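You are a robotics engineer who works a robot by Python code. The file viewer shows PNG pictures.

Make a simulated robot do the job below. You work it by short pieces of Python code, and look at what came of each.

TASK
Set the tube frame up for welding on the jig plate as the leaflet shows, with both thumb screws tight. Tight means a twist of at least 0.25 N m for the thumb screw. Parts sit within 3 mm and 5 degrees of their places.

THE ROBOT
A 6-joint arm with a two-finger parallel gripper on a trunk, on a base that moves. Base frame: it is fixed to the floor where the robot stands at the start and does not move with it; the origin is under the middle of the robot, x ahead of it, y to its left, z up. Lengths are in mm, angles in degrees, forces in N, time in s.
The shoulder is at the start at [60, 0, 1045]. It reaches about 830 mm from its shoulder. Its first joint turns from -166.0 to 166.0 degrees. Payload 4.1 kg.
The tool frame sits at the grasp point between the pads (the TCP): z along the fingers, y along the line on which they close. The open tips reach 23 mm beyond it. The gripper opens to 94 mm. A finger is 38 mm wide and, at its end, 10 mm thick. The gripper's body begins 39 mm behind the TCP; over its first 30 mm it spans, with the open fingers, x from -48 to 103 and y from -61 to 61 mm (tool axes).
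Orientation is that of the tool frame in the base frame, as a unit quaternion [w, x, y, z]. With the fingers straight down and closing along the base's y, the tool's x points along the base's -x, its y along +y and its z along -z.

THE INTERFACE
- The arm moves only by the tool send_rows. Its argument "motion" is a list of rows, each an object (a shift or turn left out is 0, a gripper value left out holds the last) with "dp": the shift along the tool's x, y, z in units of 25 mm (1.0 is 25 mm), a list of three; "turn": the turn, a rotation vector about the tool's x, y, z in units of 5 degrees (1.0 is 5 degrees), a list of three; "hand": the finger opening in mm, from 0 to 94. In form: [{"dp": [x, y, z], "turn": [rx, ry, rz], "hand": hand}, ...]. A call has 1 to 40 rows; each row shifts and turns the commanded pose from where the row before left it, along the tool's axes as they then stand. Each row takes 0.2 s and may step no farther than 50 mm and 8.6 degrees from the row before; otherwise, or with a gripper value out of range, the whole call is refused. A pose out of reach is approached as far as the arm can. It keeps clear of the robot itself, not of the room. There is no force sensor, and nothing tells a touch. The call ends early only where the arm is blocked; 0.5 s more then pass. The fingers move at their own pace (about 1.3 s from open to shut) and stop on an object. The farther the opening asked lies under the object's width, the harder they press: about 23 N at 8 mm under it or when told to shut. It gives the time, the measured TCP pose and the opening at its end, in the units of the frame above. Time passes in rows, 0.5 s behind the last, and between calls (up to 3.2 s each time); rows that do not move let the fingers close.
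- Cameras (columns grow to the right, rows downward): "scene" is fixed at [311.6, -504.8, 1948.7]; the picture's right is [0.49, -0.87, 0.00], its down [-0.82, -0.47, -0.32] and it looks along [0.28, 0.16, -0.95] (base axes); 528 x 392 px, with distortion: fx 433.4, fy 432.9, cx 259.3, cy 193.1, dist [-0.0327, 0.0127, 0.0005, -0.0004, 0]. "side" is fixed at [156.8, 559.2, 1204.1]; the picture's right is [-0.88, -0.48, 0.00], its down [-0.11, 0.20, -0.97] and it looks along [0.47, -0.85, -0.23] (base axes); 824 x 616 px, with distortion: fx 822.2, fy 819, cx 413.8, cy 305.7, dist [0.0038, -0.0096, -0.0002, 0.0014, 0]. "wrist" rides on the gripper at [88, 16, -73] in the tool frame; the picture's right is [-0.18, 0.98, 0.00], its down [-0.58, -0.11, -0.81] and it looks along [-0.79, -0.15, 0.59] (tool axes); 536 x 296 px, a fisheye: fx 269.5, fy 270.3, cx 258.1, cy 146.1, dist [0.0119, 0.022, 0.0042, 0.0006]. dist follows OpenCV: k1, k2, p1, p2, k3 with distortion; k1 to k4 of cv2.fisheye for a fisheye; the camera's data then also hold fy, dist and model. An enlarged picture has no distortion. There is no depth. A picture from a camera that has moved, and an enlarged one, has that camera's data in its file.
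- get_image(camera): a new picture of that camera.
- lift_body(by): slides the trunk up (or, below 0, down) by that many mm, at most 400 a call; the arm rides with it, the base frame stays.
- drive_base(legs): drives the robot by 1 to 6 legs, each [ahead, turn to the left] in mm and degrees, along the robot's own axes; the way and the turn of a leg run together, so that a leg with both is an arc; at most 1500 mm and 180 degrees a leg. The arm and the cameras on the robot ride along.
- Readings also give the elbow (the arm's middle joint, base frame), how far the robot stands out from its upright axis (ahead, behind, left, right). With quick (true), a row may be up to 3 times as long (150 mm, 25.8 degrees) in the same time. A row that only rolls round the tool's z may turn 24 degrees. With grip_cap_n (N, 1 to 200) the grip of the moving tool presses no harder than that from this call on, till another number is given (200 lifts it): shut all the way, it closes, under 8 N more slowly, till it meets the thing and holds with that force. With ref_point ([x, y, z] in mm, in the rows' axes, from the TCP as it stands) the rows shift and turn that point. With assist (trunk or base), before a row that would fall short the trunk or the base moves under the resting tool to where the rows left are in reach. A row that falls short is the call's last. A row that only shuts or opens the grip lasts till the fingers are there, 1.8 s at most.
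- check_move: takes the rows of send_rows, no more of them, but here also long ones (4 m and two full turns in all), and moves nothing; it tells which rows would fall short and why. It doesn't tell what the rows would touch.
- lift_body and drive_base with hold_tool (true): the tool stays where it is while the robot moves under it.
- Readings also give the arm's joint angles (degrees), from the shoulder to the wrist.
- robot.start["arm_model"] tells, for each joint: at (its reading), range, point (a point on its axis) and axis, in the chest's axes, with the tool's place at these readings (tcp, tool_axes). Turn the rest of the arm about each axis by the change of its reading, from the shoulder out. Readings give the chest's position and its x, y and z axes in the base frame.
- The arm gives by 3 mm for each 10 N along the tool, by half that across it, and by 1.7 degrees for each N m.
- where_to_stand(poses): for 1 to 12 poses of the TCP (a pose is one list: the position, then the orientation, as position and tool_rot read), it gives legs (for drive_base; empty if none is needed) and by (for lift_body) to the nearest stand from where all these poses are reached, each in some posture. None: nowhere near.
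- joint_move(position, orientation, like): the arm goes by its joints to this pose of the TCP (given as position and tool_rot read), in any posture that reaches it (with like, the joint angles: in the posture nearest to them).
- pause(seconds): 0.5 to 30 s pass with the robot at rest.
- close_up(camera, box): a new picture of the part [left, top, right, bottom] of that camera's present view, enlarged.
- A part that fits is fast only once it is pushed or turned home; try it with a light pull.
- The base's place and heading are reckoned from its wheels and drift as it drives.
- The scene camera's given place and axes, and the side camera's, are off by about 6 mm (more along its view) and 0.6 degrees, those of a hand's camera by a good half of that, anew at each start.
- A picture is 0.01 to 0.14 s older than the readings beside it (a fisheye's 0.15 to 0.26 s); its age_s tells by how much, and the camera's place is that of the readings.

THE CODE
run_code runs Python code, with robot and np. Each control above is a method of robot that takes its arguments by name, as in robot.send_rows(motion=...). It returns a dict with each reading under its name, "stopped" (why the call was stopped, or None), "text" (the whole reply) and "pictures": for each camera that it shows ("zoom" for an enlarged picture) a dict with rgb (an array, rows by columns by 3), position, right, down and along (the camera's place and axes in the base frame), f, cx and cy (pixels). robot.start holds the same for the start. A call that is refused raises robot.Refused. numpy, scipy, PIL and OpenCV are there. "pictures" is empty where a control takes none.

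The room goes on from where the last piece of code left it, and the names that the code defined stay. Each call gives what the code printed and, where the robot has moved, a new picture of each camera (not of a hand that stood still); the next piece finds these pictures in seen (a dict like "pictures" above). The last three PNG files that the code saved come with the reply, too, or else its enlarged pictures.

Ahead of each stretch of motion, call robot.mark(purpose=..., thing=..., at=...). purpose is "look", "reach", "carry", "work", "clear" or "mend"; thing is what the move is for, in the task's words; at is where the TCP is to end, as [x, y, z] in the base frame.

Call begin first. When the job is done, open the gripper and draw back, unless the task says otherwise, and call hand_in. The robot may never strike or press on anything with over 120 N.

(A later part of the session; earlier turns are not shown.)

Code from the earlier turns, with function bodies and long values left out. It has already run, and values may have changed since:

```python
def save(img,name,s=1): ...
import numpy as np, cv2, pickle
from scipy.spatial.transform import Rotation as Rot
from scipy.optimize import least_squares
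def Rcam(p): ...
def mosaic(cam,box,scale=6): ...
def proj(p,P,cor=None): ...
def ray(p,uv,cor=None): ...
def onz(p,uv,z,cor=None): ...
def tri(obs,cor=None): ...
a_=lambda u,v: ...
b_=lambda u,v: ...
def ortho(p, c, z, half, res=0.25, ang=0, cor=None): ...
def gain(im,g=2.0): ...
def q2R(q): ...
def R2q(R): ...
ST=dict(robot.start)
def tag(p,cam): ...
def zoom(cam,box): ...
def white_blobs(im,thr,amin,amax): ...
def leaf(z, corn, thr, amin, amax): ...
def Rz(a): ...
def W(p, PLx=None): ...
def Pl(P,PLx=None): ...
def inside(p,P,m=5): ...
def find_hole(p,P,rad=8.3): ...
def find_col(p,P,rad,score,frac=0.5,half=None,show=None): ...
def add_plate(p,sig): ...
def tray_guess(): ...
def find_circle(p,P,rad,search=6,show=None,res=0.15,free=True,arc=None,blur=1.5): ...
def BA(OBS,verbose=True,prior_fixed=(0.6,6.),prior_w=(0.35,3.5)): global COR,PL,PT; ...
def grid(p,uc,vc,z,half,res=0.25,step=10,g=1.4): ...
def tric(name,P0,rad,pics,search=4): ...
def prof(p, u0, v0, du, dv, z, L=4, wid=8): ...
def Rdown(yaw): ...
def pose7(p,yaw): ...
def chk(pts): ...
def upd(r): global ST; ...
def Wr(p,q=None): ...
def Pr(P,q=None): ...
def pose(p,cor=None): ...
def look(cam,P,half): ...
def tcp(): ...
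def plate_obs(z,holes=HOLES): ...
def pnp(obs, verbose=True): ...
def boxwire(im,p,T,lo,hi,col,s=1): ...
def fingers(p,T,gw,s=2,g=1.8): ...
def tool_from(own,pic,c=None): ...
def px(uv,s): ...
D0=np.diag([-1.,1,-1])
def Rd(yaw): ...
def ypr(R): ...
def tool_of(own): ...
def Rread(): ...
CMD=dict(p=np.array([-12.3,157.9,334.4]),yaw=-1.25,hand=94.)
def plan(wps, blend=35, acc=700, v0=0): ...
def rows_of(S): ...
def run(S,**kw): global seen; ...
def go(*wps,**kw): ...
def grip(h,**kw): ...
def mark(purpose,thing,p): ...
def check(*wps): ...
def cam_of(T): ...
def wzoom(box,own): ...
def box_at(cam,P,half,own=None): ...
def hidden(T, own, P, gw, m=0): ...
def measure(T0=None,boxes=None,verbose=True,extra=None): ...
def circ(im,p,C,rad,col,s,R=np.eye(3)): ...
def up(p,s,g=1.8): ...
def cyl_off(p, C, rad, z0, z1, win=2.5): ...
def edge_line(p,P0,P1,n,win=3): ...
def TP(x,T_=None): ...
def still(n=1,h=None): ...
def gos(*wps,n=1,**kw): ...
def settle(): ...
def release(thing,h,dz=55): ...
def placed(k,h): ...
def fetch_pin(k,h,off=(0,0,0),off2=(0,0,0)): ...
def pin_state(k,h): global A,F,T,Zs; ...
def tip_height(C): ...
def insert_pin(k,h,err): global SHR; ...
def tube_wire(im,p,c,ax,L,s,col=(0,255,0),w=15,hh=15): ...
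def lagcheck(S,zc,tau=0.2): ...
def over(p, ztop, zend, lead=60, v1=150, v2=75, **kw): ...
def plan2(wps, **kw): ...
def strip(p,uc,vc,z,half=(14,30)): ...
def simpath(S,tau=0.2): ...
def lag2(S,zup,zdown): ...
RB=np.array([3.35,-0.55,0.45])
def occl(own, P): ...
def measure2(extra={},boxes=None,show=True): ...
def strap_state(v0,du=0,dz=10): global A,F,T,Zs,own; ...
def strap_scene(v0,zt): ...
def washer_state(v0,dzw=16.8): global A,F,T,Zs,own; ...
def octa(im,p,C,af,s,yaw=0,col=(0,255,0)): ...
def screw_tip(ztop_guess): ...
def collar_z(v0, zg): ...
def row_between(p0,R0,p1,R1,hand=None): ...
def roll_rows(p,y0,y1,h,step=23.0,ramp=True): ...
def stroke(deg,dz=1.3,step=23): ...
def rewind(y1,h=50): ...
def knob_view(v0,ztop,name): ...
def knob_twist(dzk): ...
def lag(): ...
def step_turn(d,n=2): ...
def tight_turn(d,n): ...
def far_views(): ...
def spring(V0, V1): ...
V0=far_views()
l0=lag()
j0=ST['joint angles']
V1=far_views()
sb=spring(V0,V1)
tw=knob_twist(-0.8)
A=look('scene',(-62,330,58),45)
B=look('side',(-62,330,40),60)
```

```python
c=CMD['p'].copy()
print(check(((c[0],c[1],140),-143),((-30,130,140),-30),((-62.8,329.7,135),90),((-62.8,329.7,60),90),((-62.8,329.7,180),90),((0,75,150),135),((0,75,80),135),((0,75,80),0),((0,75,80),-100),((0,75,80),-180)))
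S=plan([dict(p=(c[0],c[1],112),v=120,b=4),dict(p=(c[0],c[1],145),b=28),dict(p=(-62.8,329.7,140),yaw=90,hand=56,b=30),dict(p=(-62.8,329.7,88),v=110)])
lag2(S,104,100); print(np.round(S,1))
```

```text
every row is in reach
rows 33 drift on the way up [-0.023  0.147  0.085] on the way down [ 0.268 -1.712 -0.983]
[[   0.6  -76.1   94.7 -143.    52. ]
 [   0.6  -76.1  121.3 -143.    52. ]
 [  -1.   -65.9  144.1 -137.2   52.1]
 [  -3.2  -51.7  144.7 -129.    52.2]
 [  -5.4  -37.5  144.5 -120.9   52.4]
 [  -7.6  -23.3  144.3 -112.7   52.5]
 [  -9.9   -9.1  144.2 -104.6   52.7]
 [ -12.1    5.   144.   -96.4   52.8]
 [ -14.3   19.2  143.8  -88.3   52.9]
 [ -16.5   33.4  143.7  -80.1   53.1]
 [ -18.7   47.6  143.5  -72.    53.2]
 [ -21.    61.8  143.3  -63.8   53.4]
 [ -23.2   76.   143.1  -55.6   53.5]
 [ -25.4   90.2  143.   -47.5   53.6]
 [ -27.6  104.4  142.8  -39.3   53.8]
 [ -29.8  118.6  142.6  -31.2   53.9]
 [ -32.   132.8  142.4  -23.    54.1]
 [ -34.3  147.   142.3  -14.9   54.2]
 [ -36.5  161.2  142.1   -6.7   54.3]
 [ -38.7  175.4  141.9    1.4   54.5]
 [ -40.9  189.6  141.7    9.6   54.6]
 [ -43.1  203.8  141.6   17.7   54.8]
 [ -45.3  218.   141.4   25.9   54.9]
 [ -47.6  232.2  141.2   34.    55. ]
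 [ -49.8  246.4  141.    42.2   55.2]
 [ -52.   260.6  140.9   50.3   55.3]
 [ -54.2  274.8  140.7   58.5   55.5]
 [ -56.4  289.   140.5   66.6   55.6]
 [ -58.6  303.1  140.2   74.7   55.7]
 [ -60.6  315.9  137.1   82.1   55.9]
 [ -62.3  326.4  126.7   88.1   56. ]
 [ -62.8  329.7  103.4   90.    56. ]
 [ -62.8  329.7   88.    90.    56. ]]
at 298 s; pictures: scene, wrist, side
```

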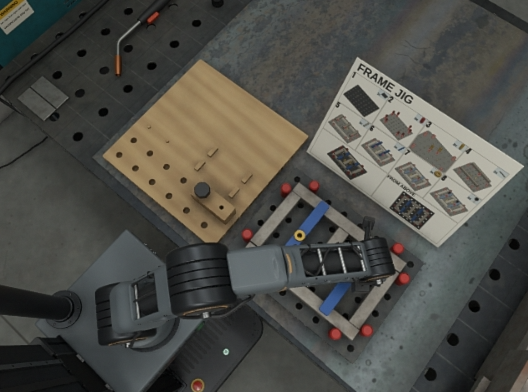

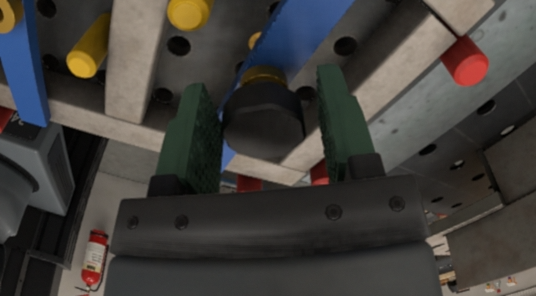

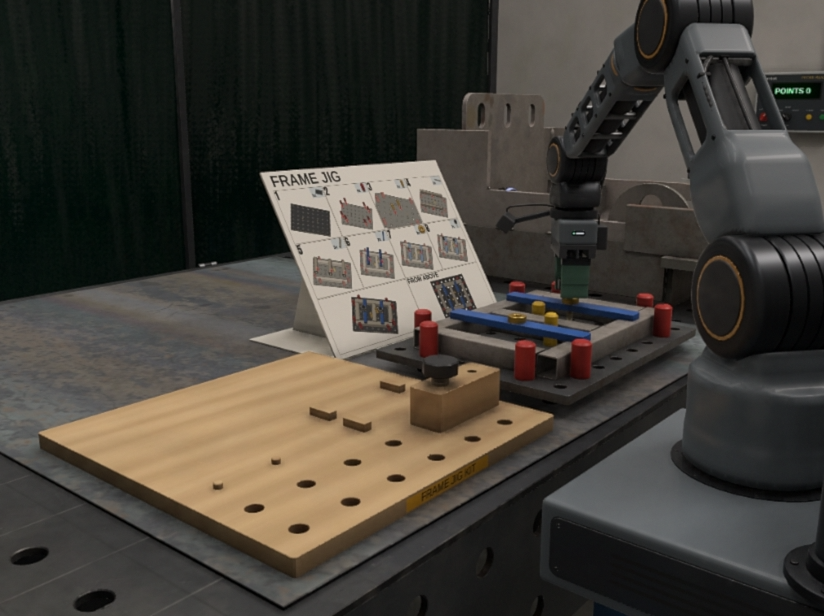

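```python
mark('reach','second thumb screw',(-62.8,329.7,88))
r=run(S); settle()
T=(Rread(),tcp()+RB); own=cam_of(T); print(T[1])
F=wzoom(box_at('wrist',(-62.1,330.2,58),45,own),own)
save(grid(F,-62,330,58,(30,30),0.1,10,2),'s2w.png')
```

```text
t 305.0 cmd [-62.8 329.7  88. ] 90.0 read-cmd [-3.19   0.311 -1.588] [-0.235 -0.102 89.924] grip 54.7 chest z 1044.0
[-62.612 329.872  86.962]
at 306 s; pictures: scene, wrist, side, s2w.png
```

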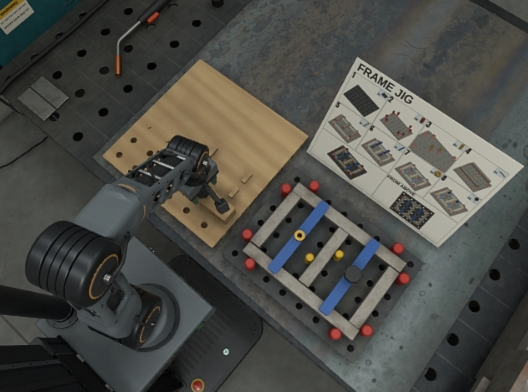

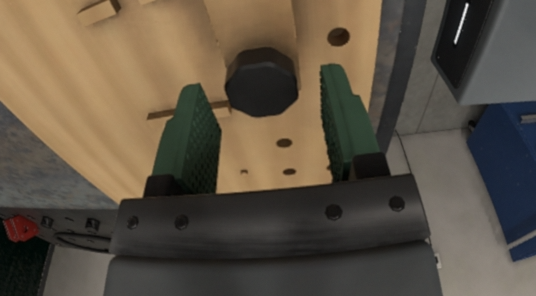

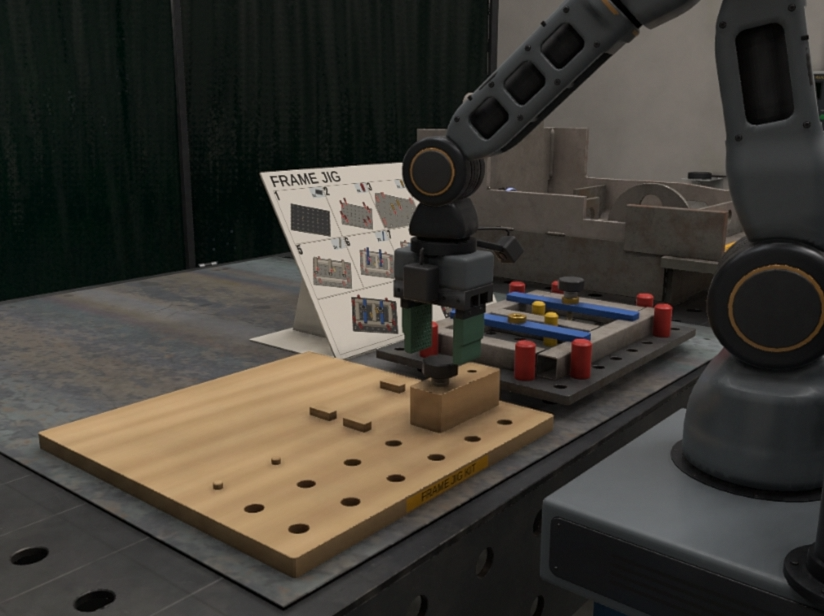

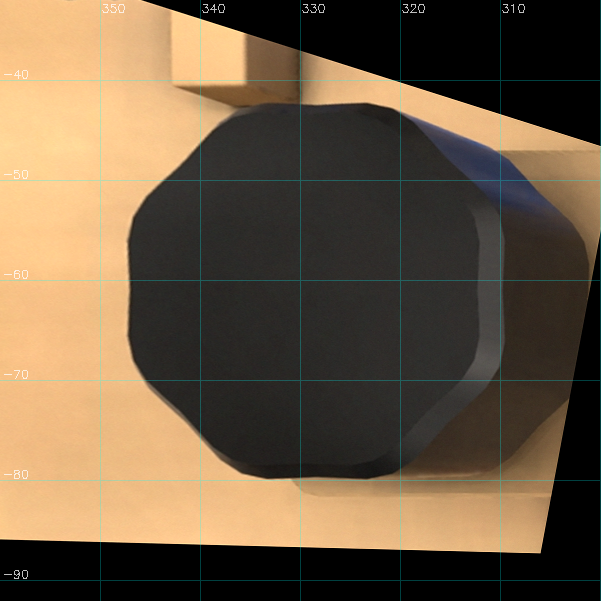

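```python
mark('reach','second thumb screw',(-61.5,329.6,60.3))
go(dict(p=(-61.5,329.6,60.3),v=70)); grip(28); settle()
T=(Rread(),tcp()+RB); own=cam_of(T); print(T[1], knob_twist(-1.8))
A=look('side',(-62,330,50),60); save(gain(A['rgb'],1.6),'s2b.png')
```

```text
t 306.7 cmd [-61.5 329.6  60.3] 90.0 read-cmd [-2.415  0.175 -1.988] [-0.221 -0.264 89.836] grip 54.7 chest z 1043.9
t 307.7 cmd [-61.5 329.6  60.3] 90.0 read-cmd [-2.433  0.274 -2.088] [-0.235 -0.102 89.836] grip 39.0 chest z 1043.9
[-60.583 329.324  58.662] (np.float64(0.07303258667573517), np.float64(0.5184239921121654), array([0.29 , 0.079]), np.float64(0.03027715287280408))
at 308 s; pictures: scene, wrist, side, s2b.png
```

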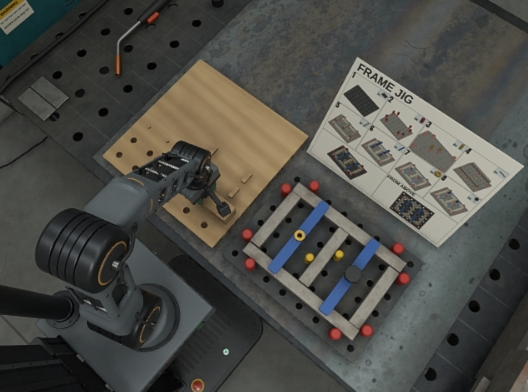

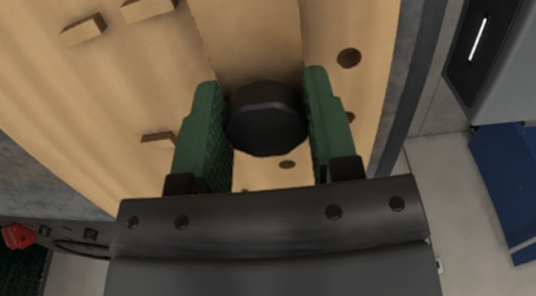

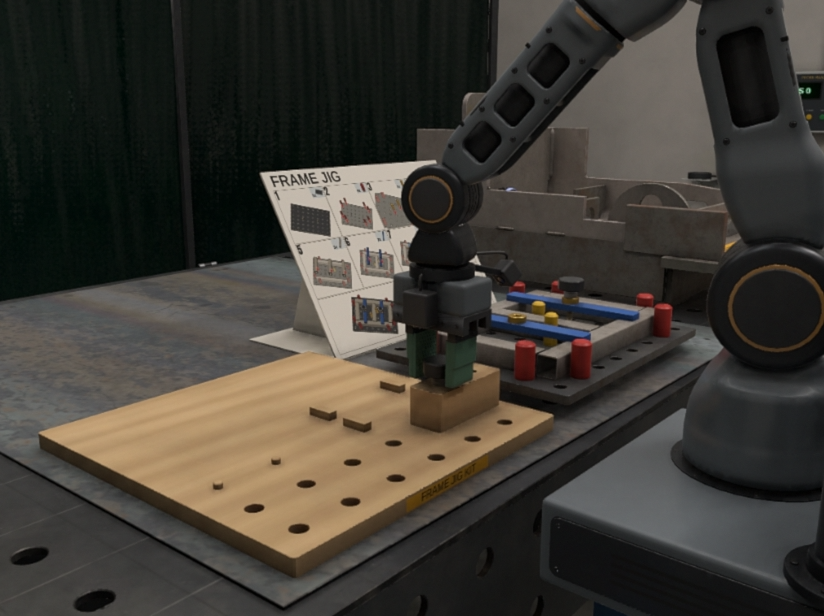

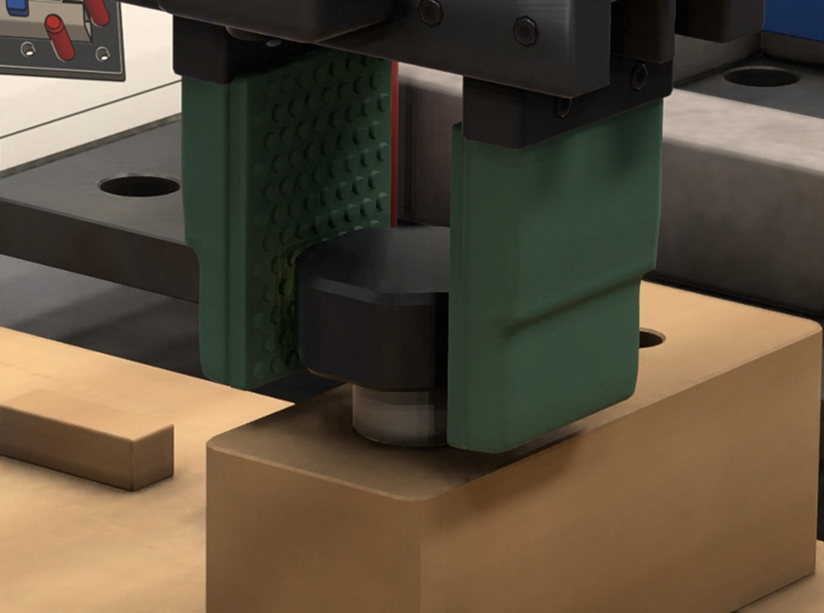

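```python
c=CMD['p'].copy()
mark('carry','second thumb screw',(-0.8,75.2,150))
S=plan2([dict(p=(c[0],c[1],125),v=70,b=3),dict(p=(c[0],c[1],180),b=28),dict(p=(-0.8,75.2,180),yaw=135,b=22),dict(p=(-0.8,75.2,150),v=80)])
lag2(S,120,156); r=run(S); settle(); print(ST['joint angles'])
T,Zs=measure2(); own=Zs[0]['own']
g,A=screw_tip(T[1][2]-1.0)
save(g,'tip.png'); save(gain(A['rgb'],1.6),'tipside.png')
```

```text
rows 16 drift on the way up [ 0.019 -0.082  0.02 ] on the way down [-0.685  2.869 -0.052]
t 311.9 cmd [ -0.8  75.2 150. ] 135.0 read-cmd [-4.229  1.916 -1.188] [ -0.185   0.177 135.301] grip 39.0 chest z 1043.9
[22.3, 10.9, 0.0, 108.3, -0.2, 60.9, -158.6]
n 8 med 0.68 true [ -2.227  77.057 149.227] true-cmd [-1.427  1.857 -0.773] ypr [  0.051   0.185 135.009] from prior [-0.682  0.671 -0.435] [ 0.123 -0.078 -0.251] sd [0.296 0.285 0.149]
collar dz 0.22 side tip (np.float64(-0.049999999999998046), np.float64(4.89), array([0.852, 0.524])) collar (np.float64(0.3700000000000019), np.float64(9.879999999999999))
wrist (np.float64(0.3700000000000023), np.float64(4.9399999999999995), array([-0.802, -0.598]))
at 312 s; pictures: scene, wrist, side, tip.png, tipside.png
```

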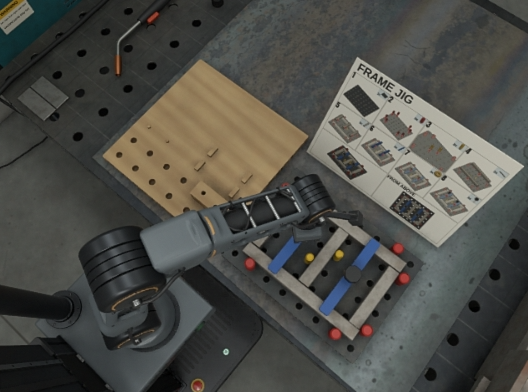

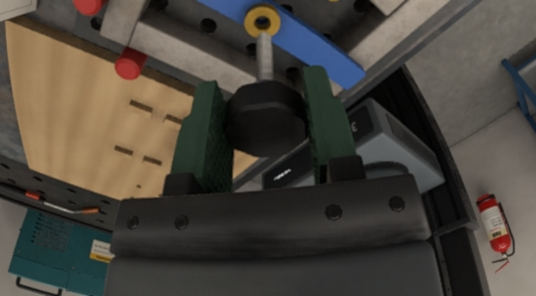

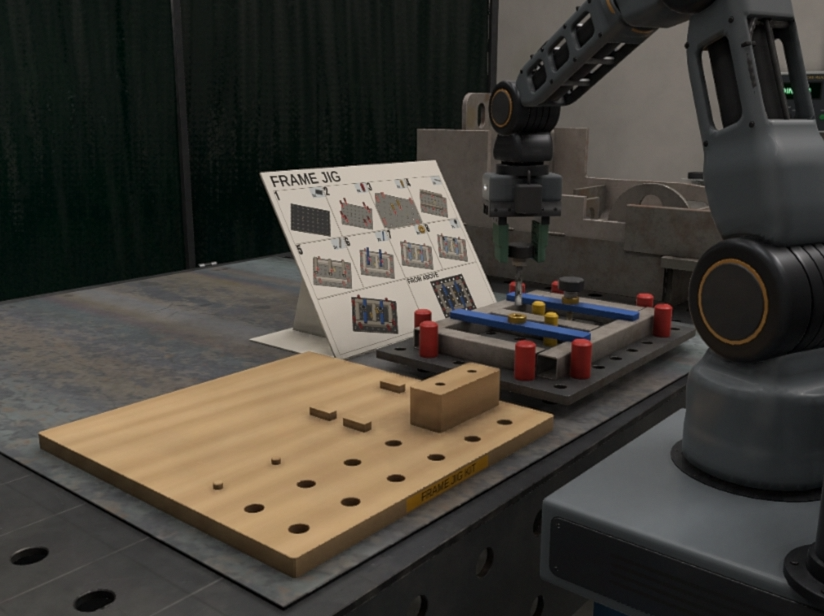

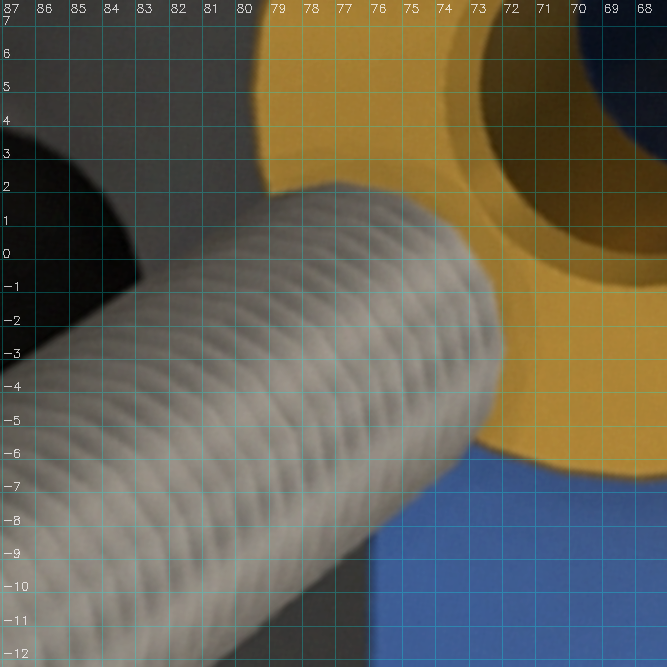

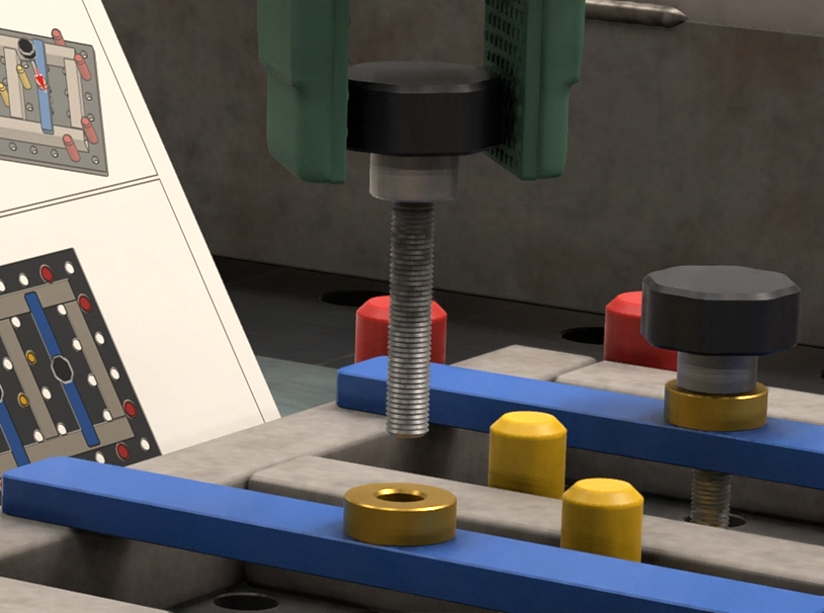

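```python
F=wzoom(box_at('wrist',(0,75,49),22,own),own)
save(grid(F,0,75,49,(16,16),0.045,2,1.3),'wash.png')
for rad in (5.5,6.5,11.5):
    f=find_circle(F,np.array([-0.2,75.1,49.0 if rad>6 else 48.2]),rad,1.5,[],blur=2)
    print(rad,f and (onz(F,f[0],49.0 if rad>6 else 48.2),f[1:]))
print(cyl_off(A,np.array([0,75,41.]),12.5,42,47,2))
```

```text
5.5 (array([-0.165, 74.613, 48.2  ]), (np.float64(5.689656176876923), np.int64(80), np.float64(0.1387309313482283)))
6.5 (array([-0.26 , 74.836, 49.   ]), (np.float64(6.226274611465599), np.int64(73), np.float64(0.11935045243748654)))
11.5 (array([ 0.88 , 73.783, 49.   ]), (np.float64(11.832520563498333), np.int64(43), np.float64(0.1870164791446473)))
(np.float64(0.11500000000000199), np.float64(12.875), array([0.851, 0.525]))
at 312 s; pictures: wash.png
```

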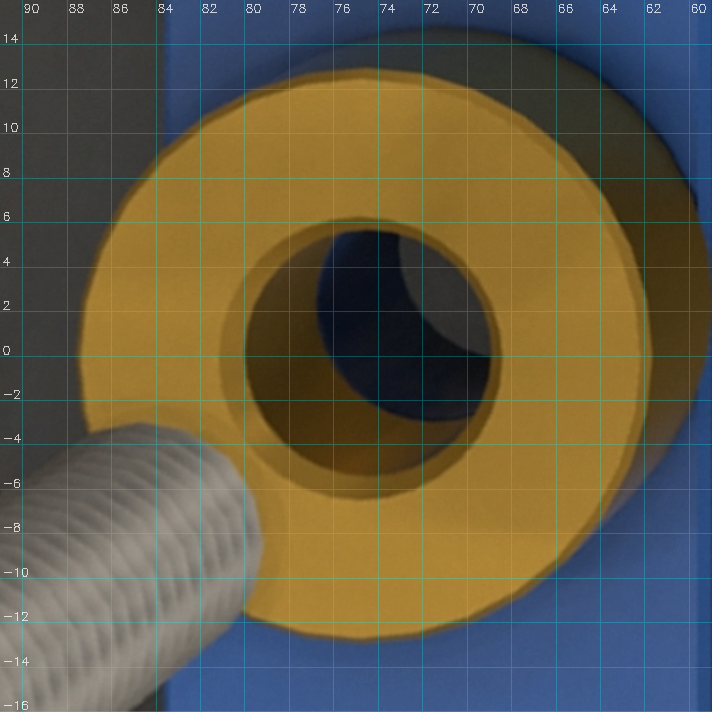

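```python
mark('carry','second thumb screw',(0.7,74.2,137.5))
go(dict(p=(0.7,74.2,137.5),v=50)); settle()
T,Zs=measure2(); own=Zs[0]['own']
g,A=screw_tip(T[1][2]-0.8)
save(g,'tip.png'); save(gain(A['rgb'],1.6),'tipside.png')
```

```text
t 313.2 cmd [  0.7  74.2 137.5] 135.0 read-cmd [-2.198  1.927 -2.288] [ -0.185   0.177 135.301] grip 39.0 chest z 1043.9
n 7 med 0.67 true [ -0.005  76.04  136.305] true-cmd [-0.705  1.84  -1.195] ypr [  0.016   0.22  134.996] from prior [-1.956  0.445  0.643] [ 0.087 -0.043 -0.265] sd [0.284 0.26  0.154]
collar dz -0.02 side tip (np.float64(-0.9499999999999991), np.float64(4.049999999999999), array([0.851, 0.525])) collar (np.float64(0.9700000000000024), np.float64(9.25))
wrist (np.float64(0.46000000000000174), np.float64(4.88), array([-0.802, -0.598]))
at 314 s; pictures: scene, wrist, side, tip.png, tipside.png
```

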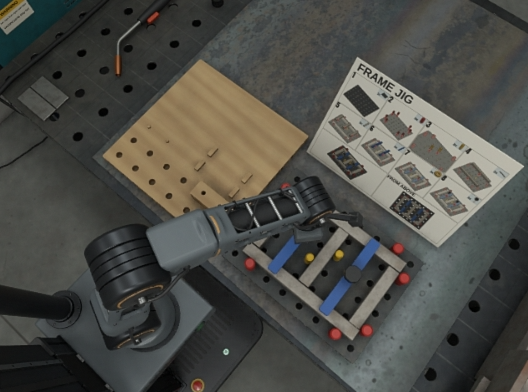

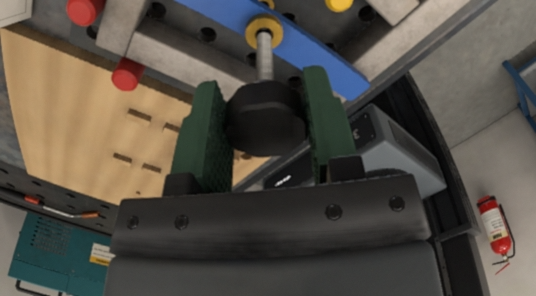

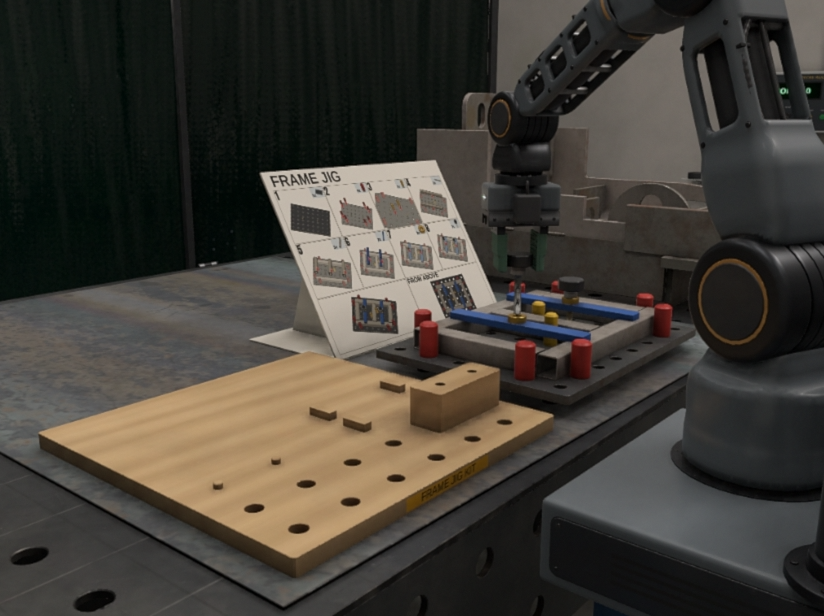

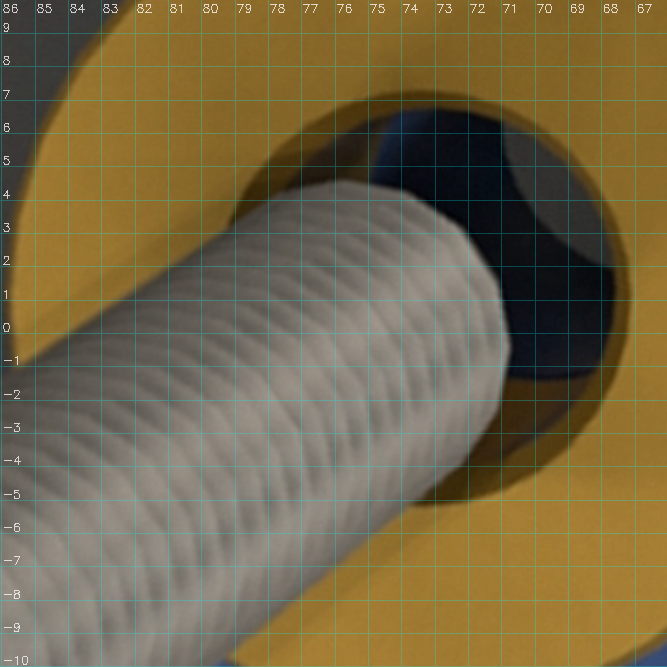

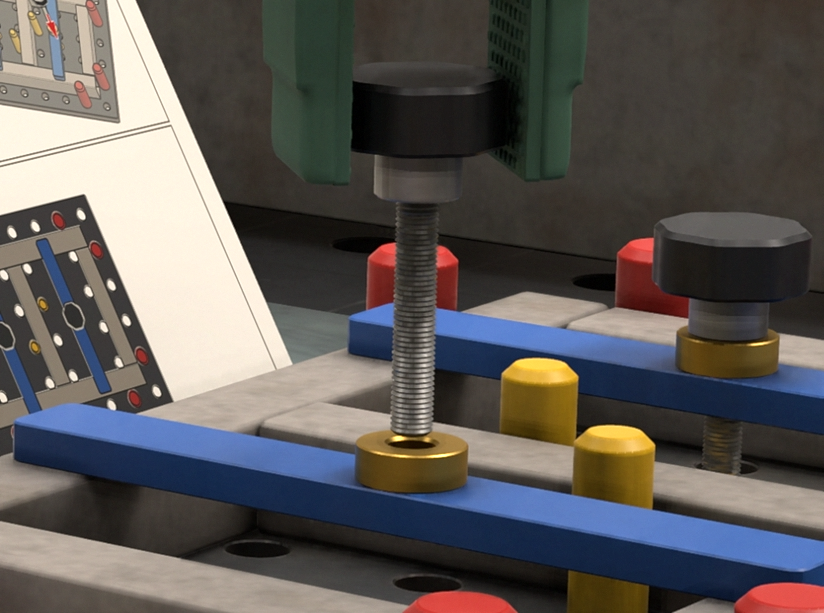

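```python
mark('carry','second thumb screw',(0.6,73.6,121))
go(dict(p=(0.6,73.6,136),v=20,b=0.5),dict(p=(0.6,73.6,121),v=25)); settle()
T,Zs=measure2(); own=Zs[0]['own']
print(knob_twist(-0.8))
A=look('side',T[1]+[0,0,-55],69); save(gain(A['rgb'],1.6),'tipside.png')
F=wzoom(box_at('wrist',(0,75,25),45,own),own); save(gain(F['rgb'],1.8),'tip.png')
```

```text
t 314.7 cmd [  0.6  73.6 121. ] 135.0 read-cmd [-3.165 -0.003 -2.288] [ -0.185   0.177 135.301] grip 39.0 chest z 1043.9
n 9 med 0.63 true [  0.176  74.438 119.839] true-cmd [-0.424  0.838 -1.161] ypr [  0.121   0.303 135.205] from prior [-0.492  1.31   0.477] [ 0.193  0.04  -0.056] sd [0.206 0.234 0.134]
(np.float64(-0.025912657377837947), np.float64(0.5318719923220561), array([-1.142,  0.273]), np.float64(0.05751935475291603))
at 315 s; pictures: scene, wrist, side, tipside.png, tip.png
```

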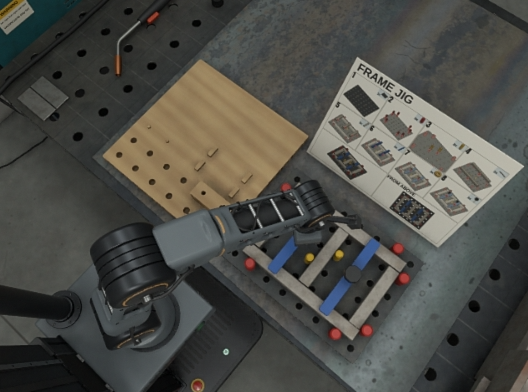

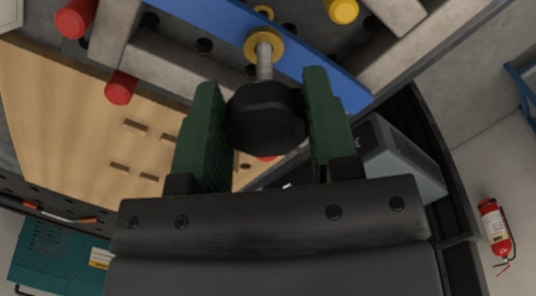

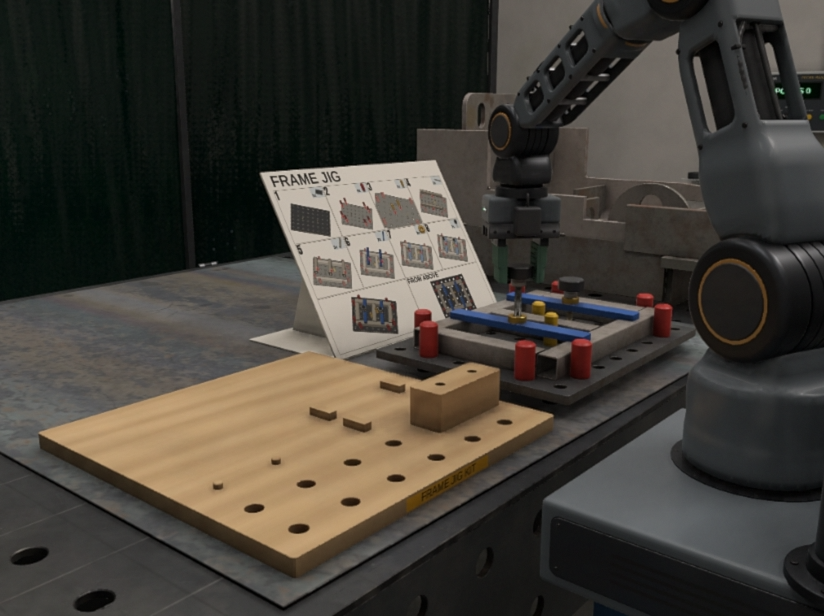

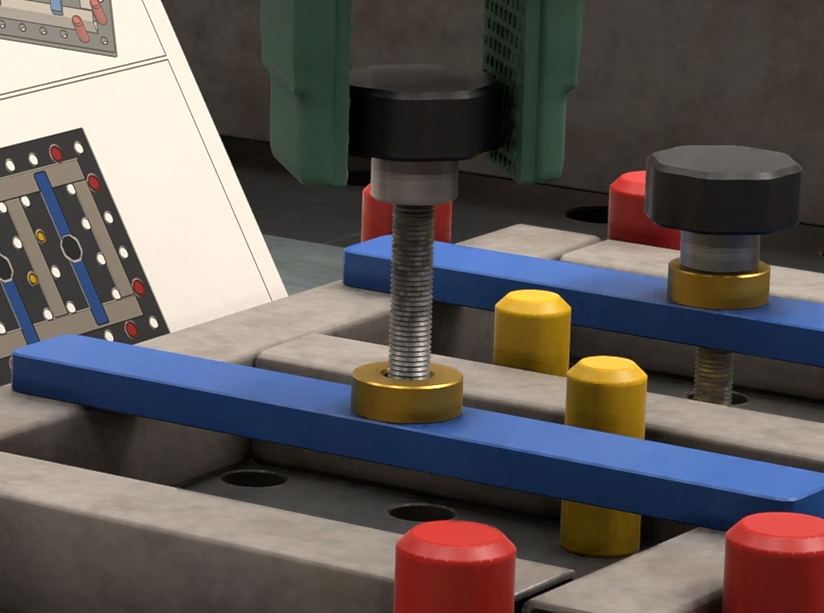

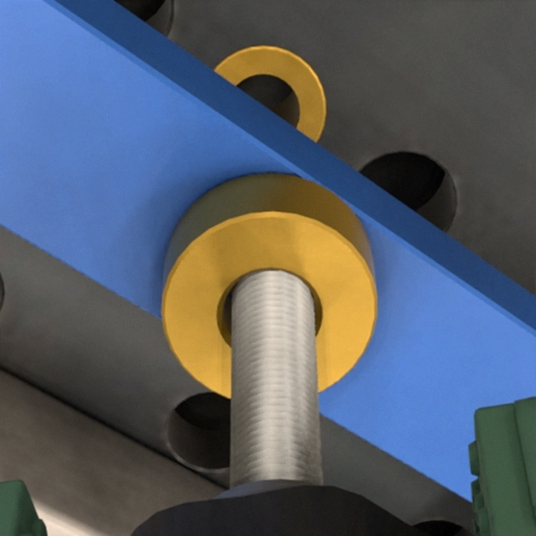

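```python
mark('carry','second thumb screw',(0.6,74.0,89))
go(dict(p=(0.6,74.0,89),v=45)); settle()
T,Zs=measure2(); own=Zs[0]['own']
print(knob_twist(-0.8))
A=look('side',T[1]+[0,0,-45],69); save(gain(A['rgb'],1.6),'tipside.png')
F=wzoom(box_at('wrist',(0,75,3),25,own),own); save(gain(F['rgb'],1.8),'tipw.png')
zt=T[1][2]-84.8
save(grid(F,0,75,zt+0.8,(12,12),0.035,1,2),'tip.png'); print(zt, cyl_off(F,np.array([0,75,0.]),5,zt+2,zt+10,2))
f=find_circle(F,np.array([0,75,0.1]),9,1.5,[],blur=2); print(f and (onz(F,f[0],0.1),f[1:]))
```

```text
t 316.4 cmd [ 0.6 74.  89. ] 135.0 read-cmd [-2.385  1.465 -1.388] [ -0.185   0.177 135.301] grip 39.0 chest z 1043.9
n 4 med 0.49 true [ 0.255 74.695 87.946] true-cmd [-0.345  0.695 -1.054] ypr [  0.027   0.324 135.169] from prior [-1.31  -0.221 -0.216] [ 0.099  0.061 -0.092] sd [0.189 0.169 0.137]
(np.float64(0.6013742502645905), np.float64(0.514069808814055), array([-1.133,  0.276]), np.float64(0.0680472718926044))
3.1457847510036316 (np.float64(0.10000000000000187), np.float64(5.42), array([-0.799, -0.601]))
(array([-0.137, 74.971,  0.1  ]), (np.float64(8.904762336227988), np.int64(65), np.float64(0.10828455140385274)))
at 317 s; pictures: scene, wrist, side, tipside.png, tipw.png, tip.png
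```

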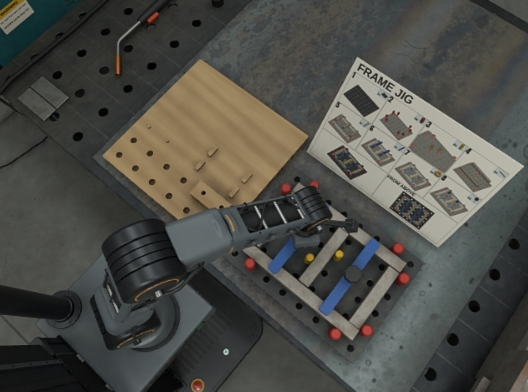

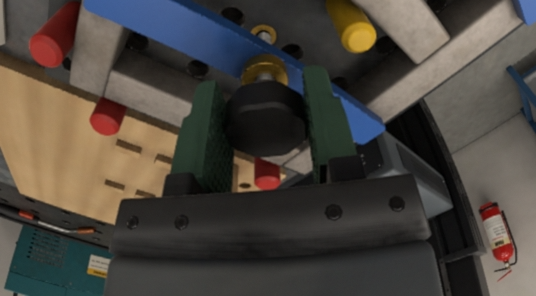

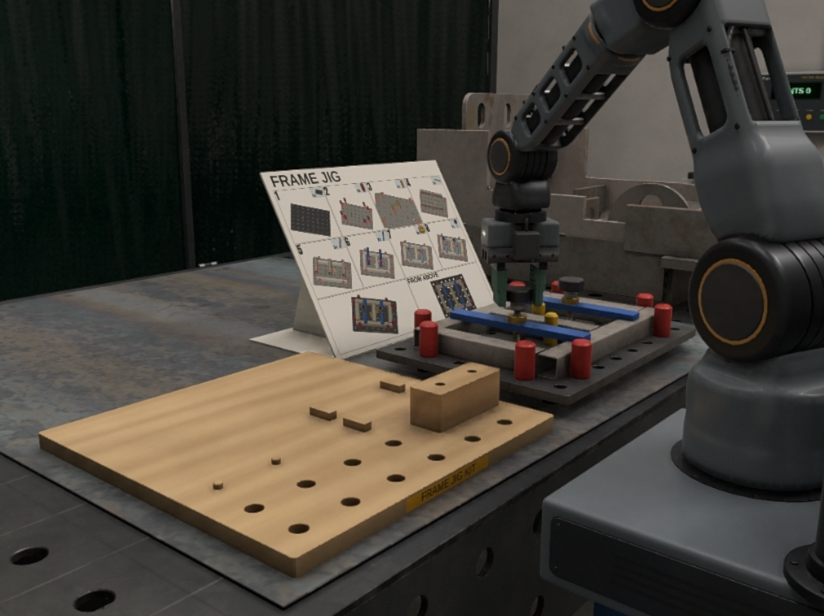

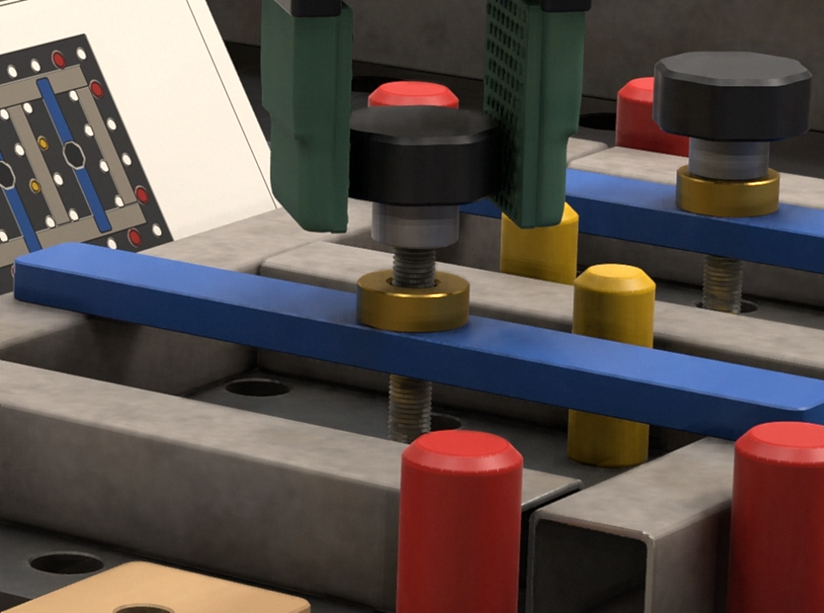

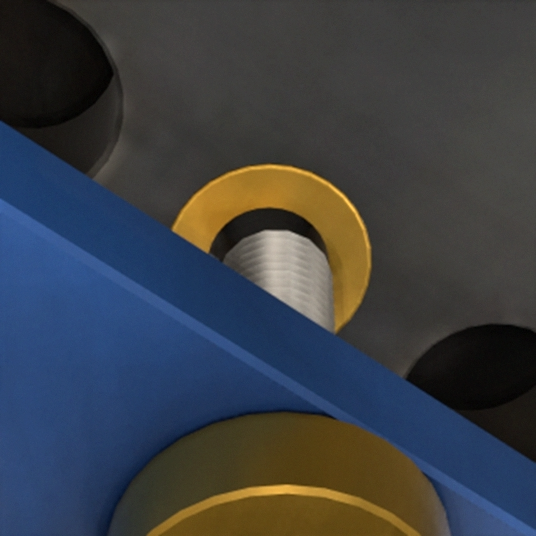

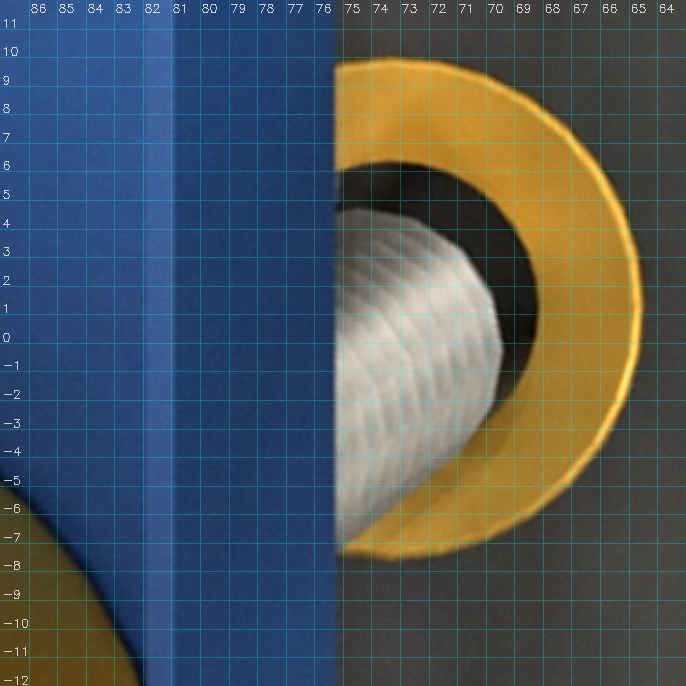

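```python
mark('carry','second thumb screw',(0.6,74.4,83.8))
go(dict(p=(0.6,74.4,87.5),v=15,b=0.5),dict(p=(0.6,74.4,83.8),v=12)); settle()
T,Zs=measure2(); own=Zs[0]['own']
print(knob_twist(-0.8))
A,z=collar_z(75,55.2); print('collar',z); save(gain(A['rgb'],1.6),'tipside.png')
F=wzoom(box_at('wrist',(0,75,3),25,own),own); save(gain(F['rgb'],1.8),'tipw.png')
save(grid(F,0,75,0.1,(12,12),0.035,1,2),'tip.png')
```

```text
t 317.7 cmd [ 0.6 74.4 83.8] 135.0 read-cmd [-2.467 -0.169  0.512] [ -0.076   0.143 135.301] grip 39.0 chest z 1044.0
n 4 med 0.59 true [-0.04  75.244 84.228] true-cmd [-0.64   0.844  0.428] ypr [  0.135   0.274 135.176] from prior [-1.523  1.563 -0.534] [ 0.097  0.045 -0.085] sd [0.184 0.161 0.134]
(np.float64(-0.13441146645244736), np.float64(0.4734221724290569), array([-1.476,  0.367]), np.float64(0.05421918398367964))
collar 55.07
at 318 s; pictures: scene, wrist, side, tipside.png, tipw.png, tip.png
```

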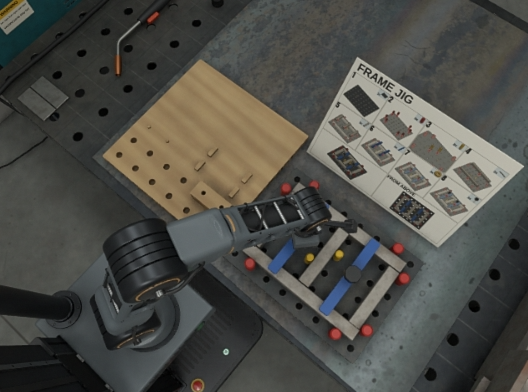

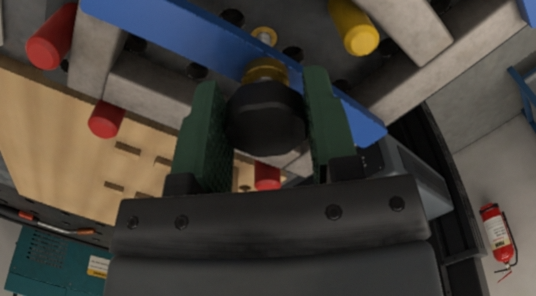

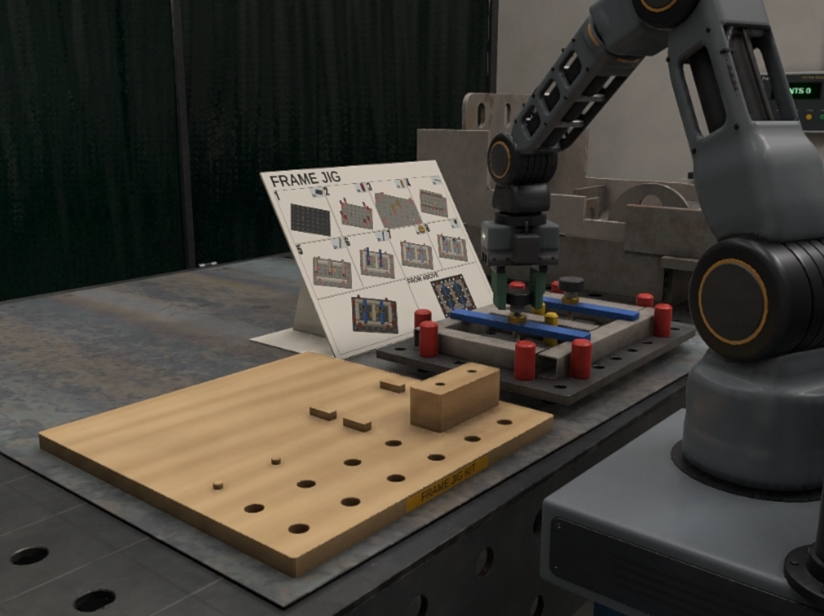

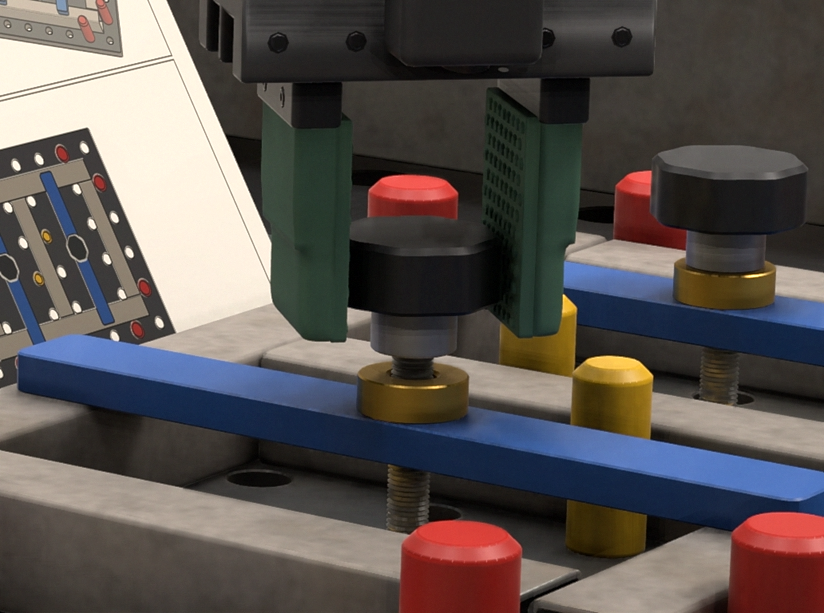

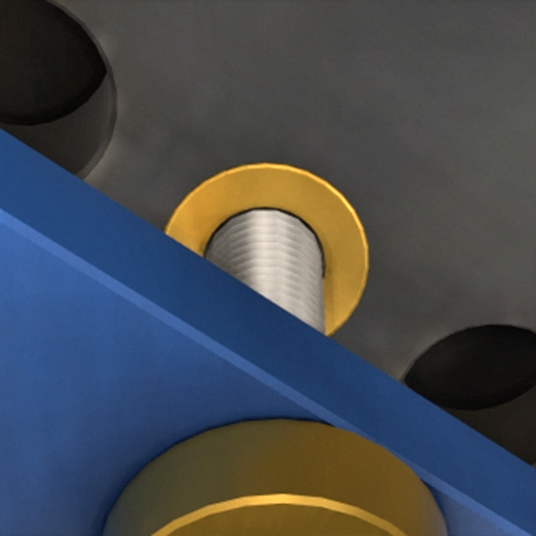

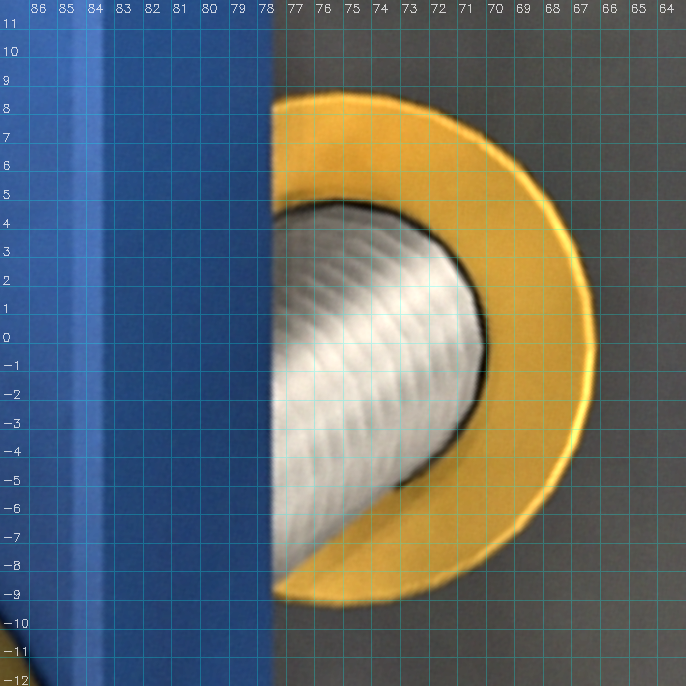

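```python
c=np.array([0.6,74.2,82.2])
mark('work','second thumb screw',c)
run([[c[0],c[1],c[2],129,28]]+roll_rows(c,129,-180,28)); settle(); print(ST['joint angles'],lag())
T,Zs=measure2(); own=Zs[0]['own']
print(knob_twist(-0.8))
A,z=collar_z(75,54); print('collar',z); save(gain(A['rgb'],1.6),'tipside.png')
```

```text
t 321.8 cmd [ 0.6 74.2 82.2] -180.0 read-cmd [-3.153  2.143  0.312] [  -0.104   -0.124 -179.873] grip 39.0 chest z 1044.0
[22.5, 17.0, 0.0, 112.7, 0.0, 50.2, 156.2] 0.12665911007337627
n 9 med 0.5 true [-0.27  75.201 82.82 ] true-cmd [-0.87   1.001  0.62 ] ypr [  -0.069    0.091 -179.944] from prior [-1.067 -0.592 -0.142] [ 0.015  0.076 -0.031] sd [0.08  0.125 0.109]
(np.float64(0.25272182489320705), np.float64(0.5276558868937923), array([-1.424,  0.258]), np.float64(0.06116133278766789))
collar 52.91
at 322 s; pictures: scene, wrist, side, tipside.png
```

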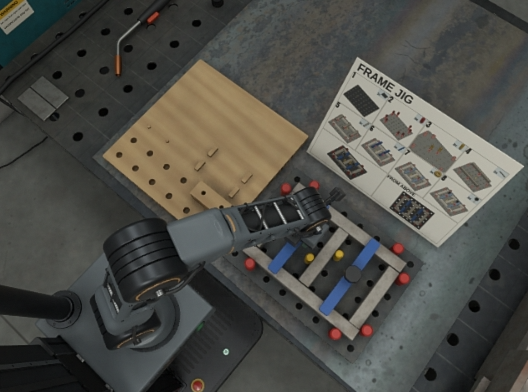

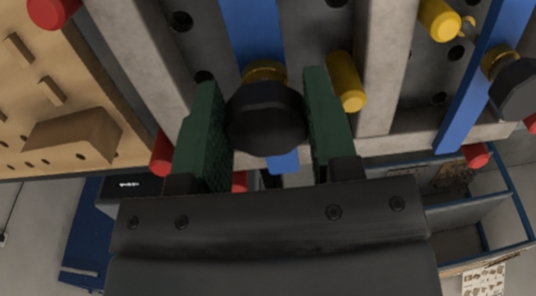

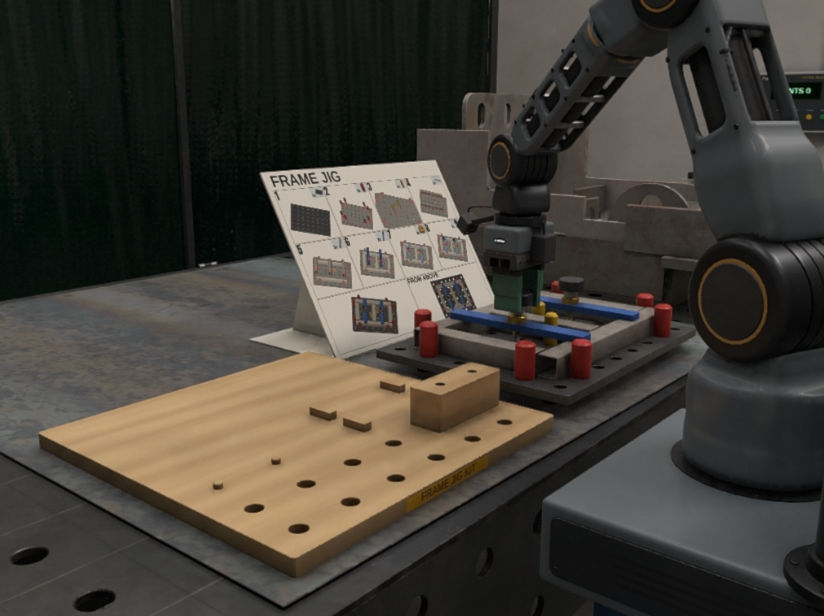

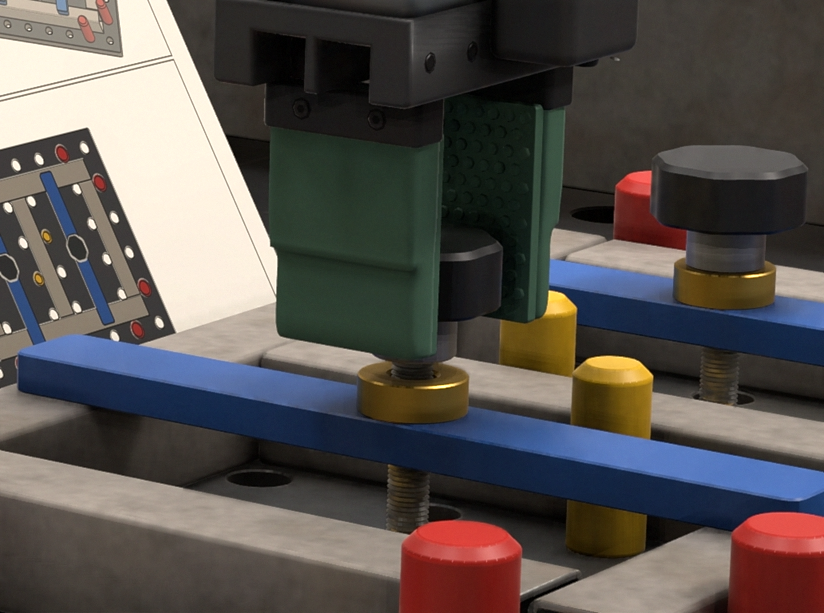

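```python
mark('work','second thumb screw',CMD['p'])
rewind(135); settle()
T,Zs=measure2(); own=Zs[0]['own']
A,z=collar_z(75,54); print('collar',z); save(gain(A['rgb'],1.6),'tipside.png')
print(knob_twist(z+28-T[1][2]))
```

```text
t 323.1 cmd [ 0.6 74.2 82.2] -180.0 read-cmd [-3.558  0.444 -2.788] [   0.01    -0.114 -179.987] grip 49.5 chest z 1043.9
t 326.6 cmd [ 0.6 74.2 82.2] 135.0 read-cmd [-4.184  0.535 -0.088] [ -0.109   0.034 135.199] grip 49.5 chest z 1043.9
n 4 med 0.73 true [-1.291 74.957 81.196] true-cmd [-1.891  0.757 -1.004] ypr [  0.215   0.164 134.908] from prior [-0.977  0.888 -1.266] [-0.008  0.114  0.005] sd [0.201 0.161 0.139]
collar 53.81
(np.float64(-0.5227903432849217), np.float64(0.49147171055442124), array([-1.741, -0.608]), np.float64(0.05436492805580251))
at 327 s; pictures: scene, wrist, side, tipside.png
```

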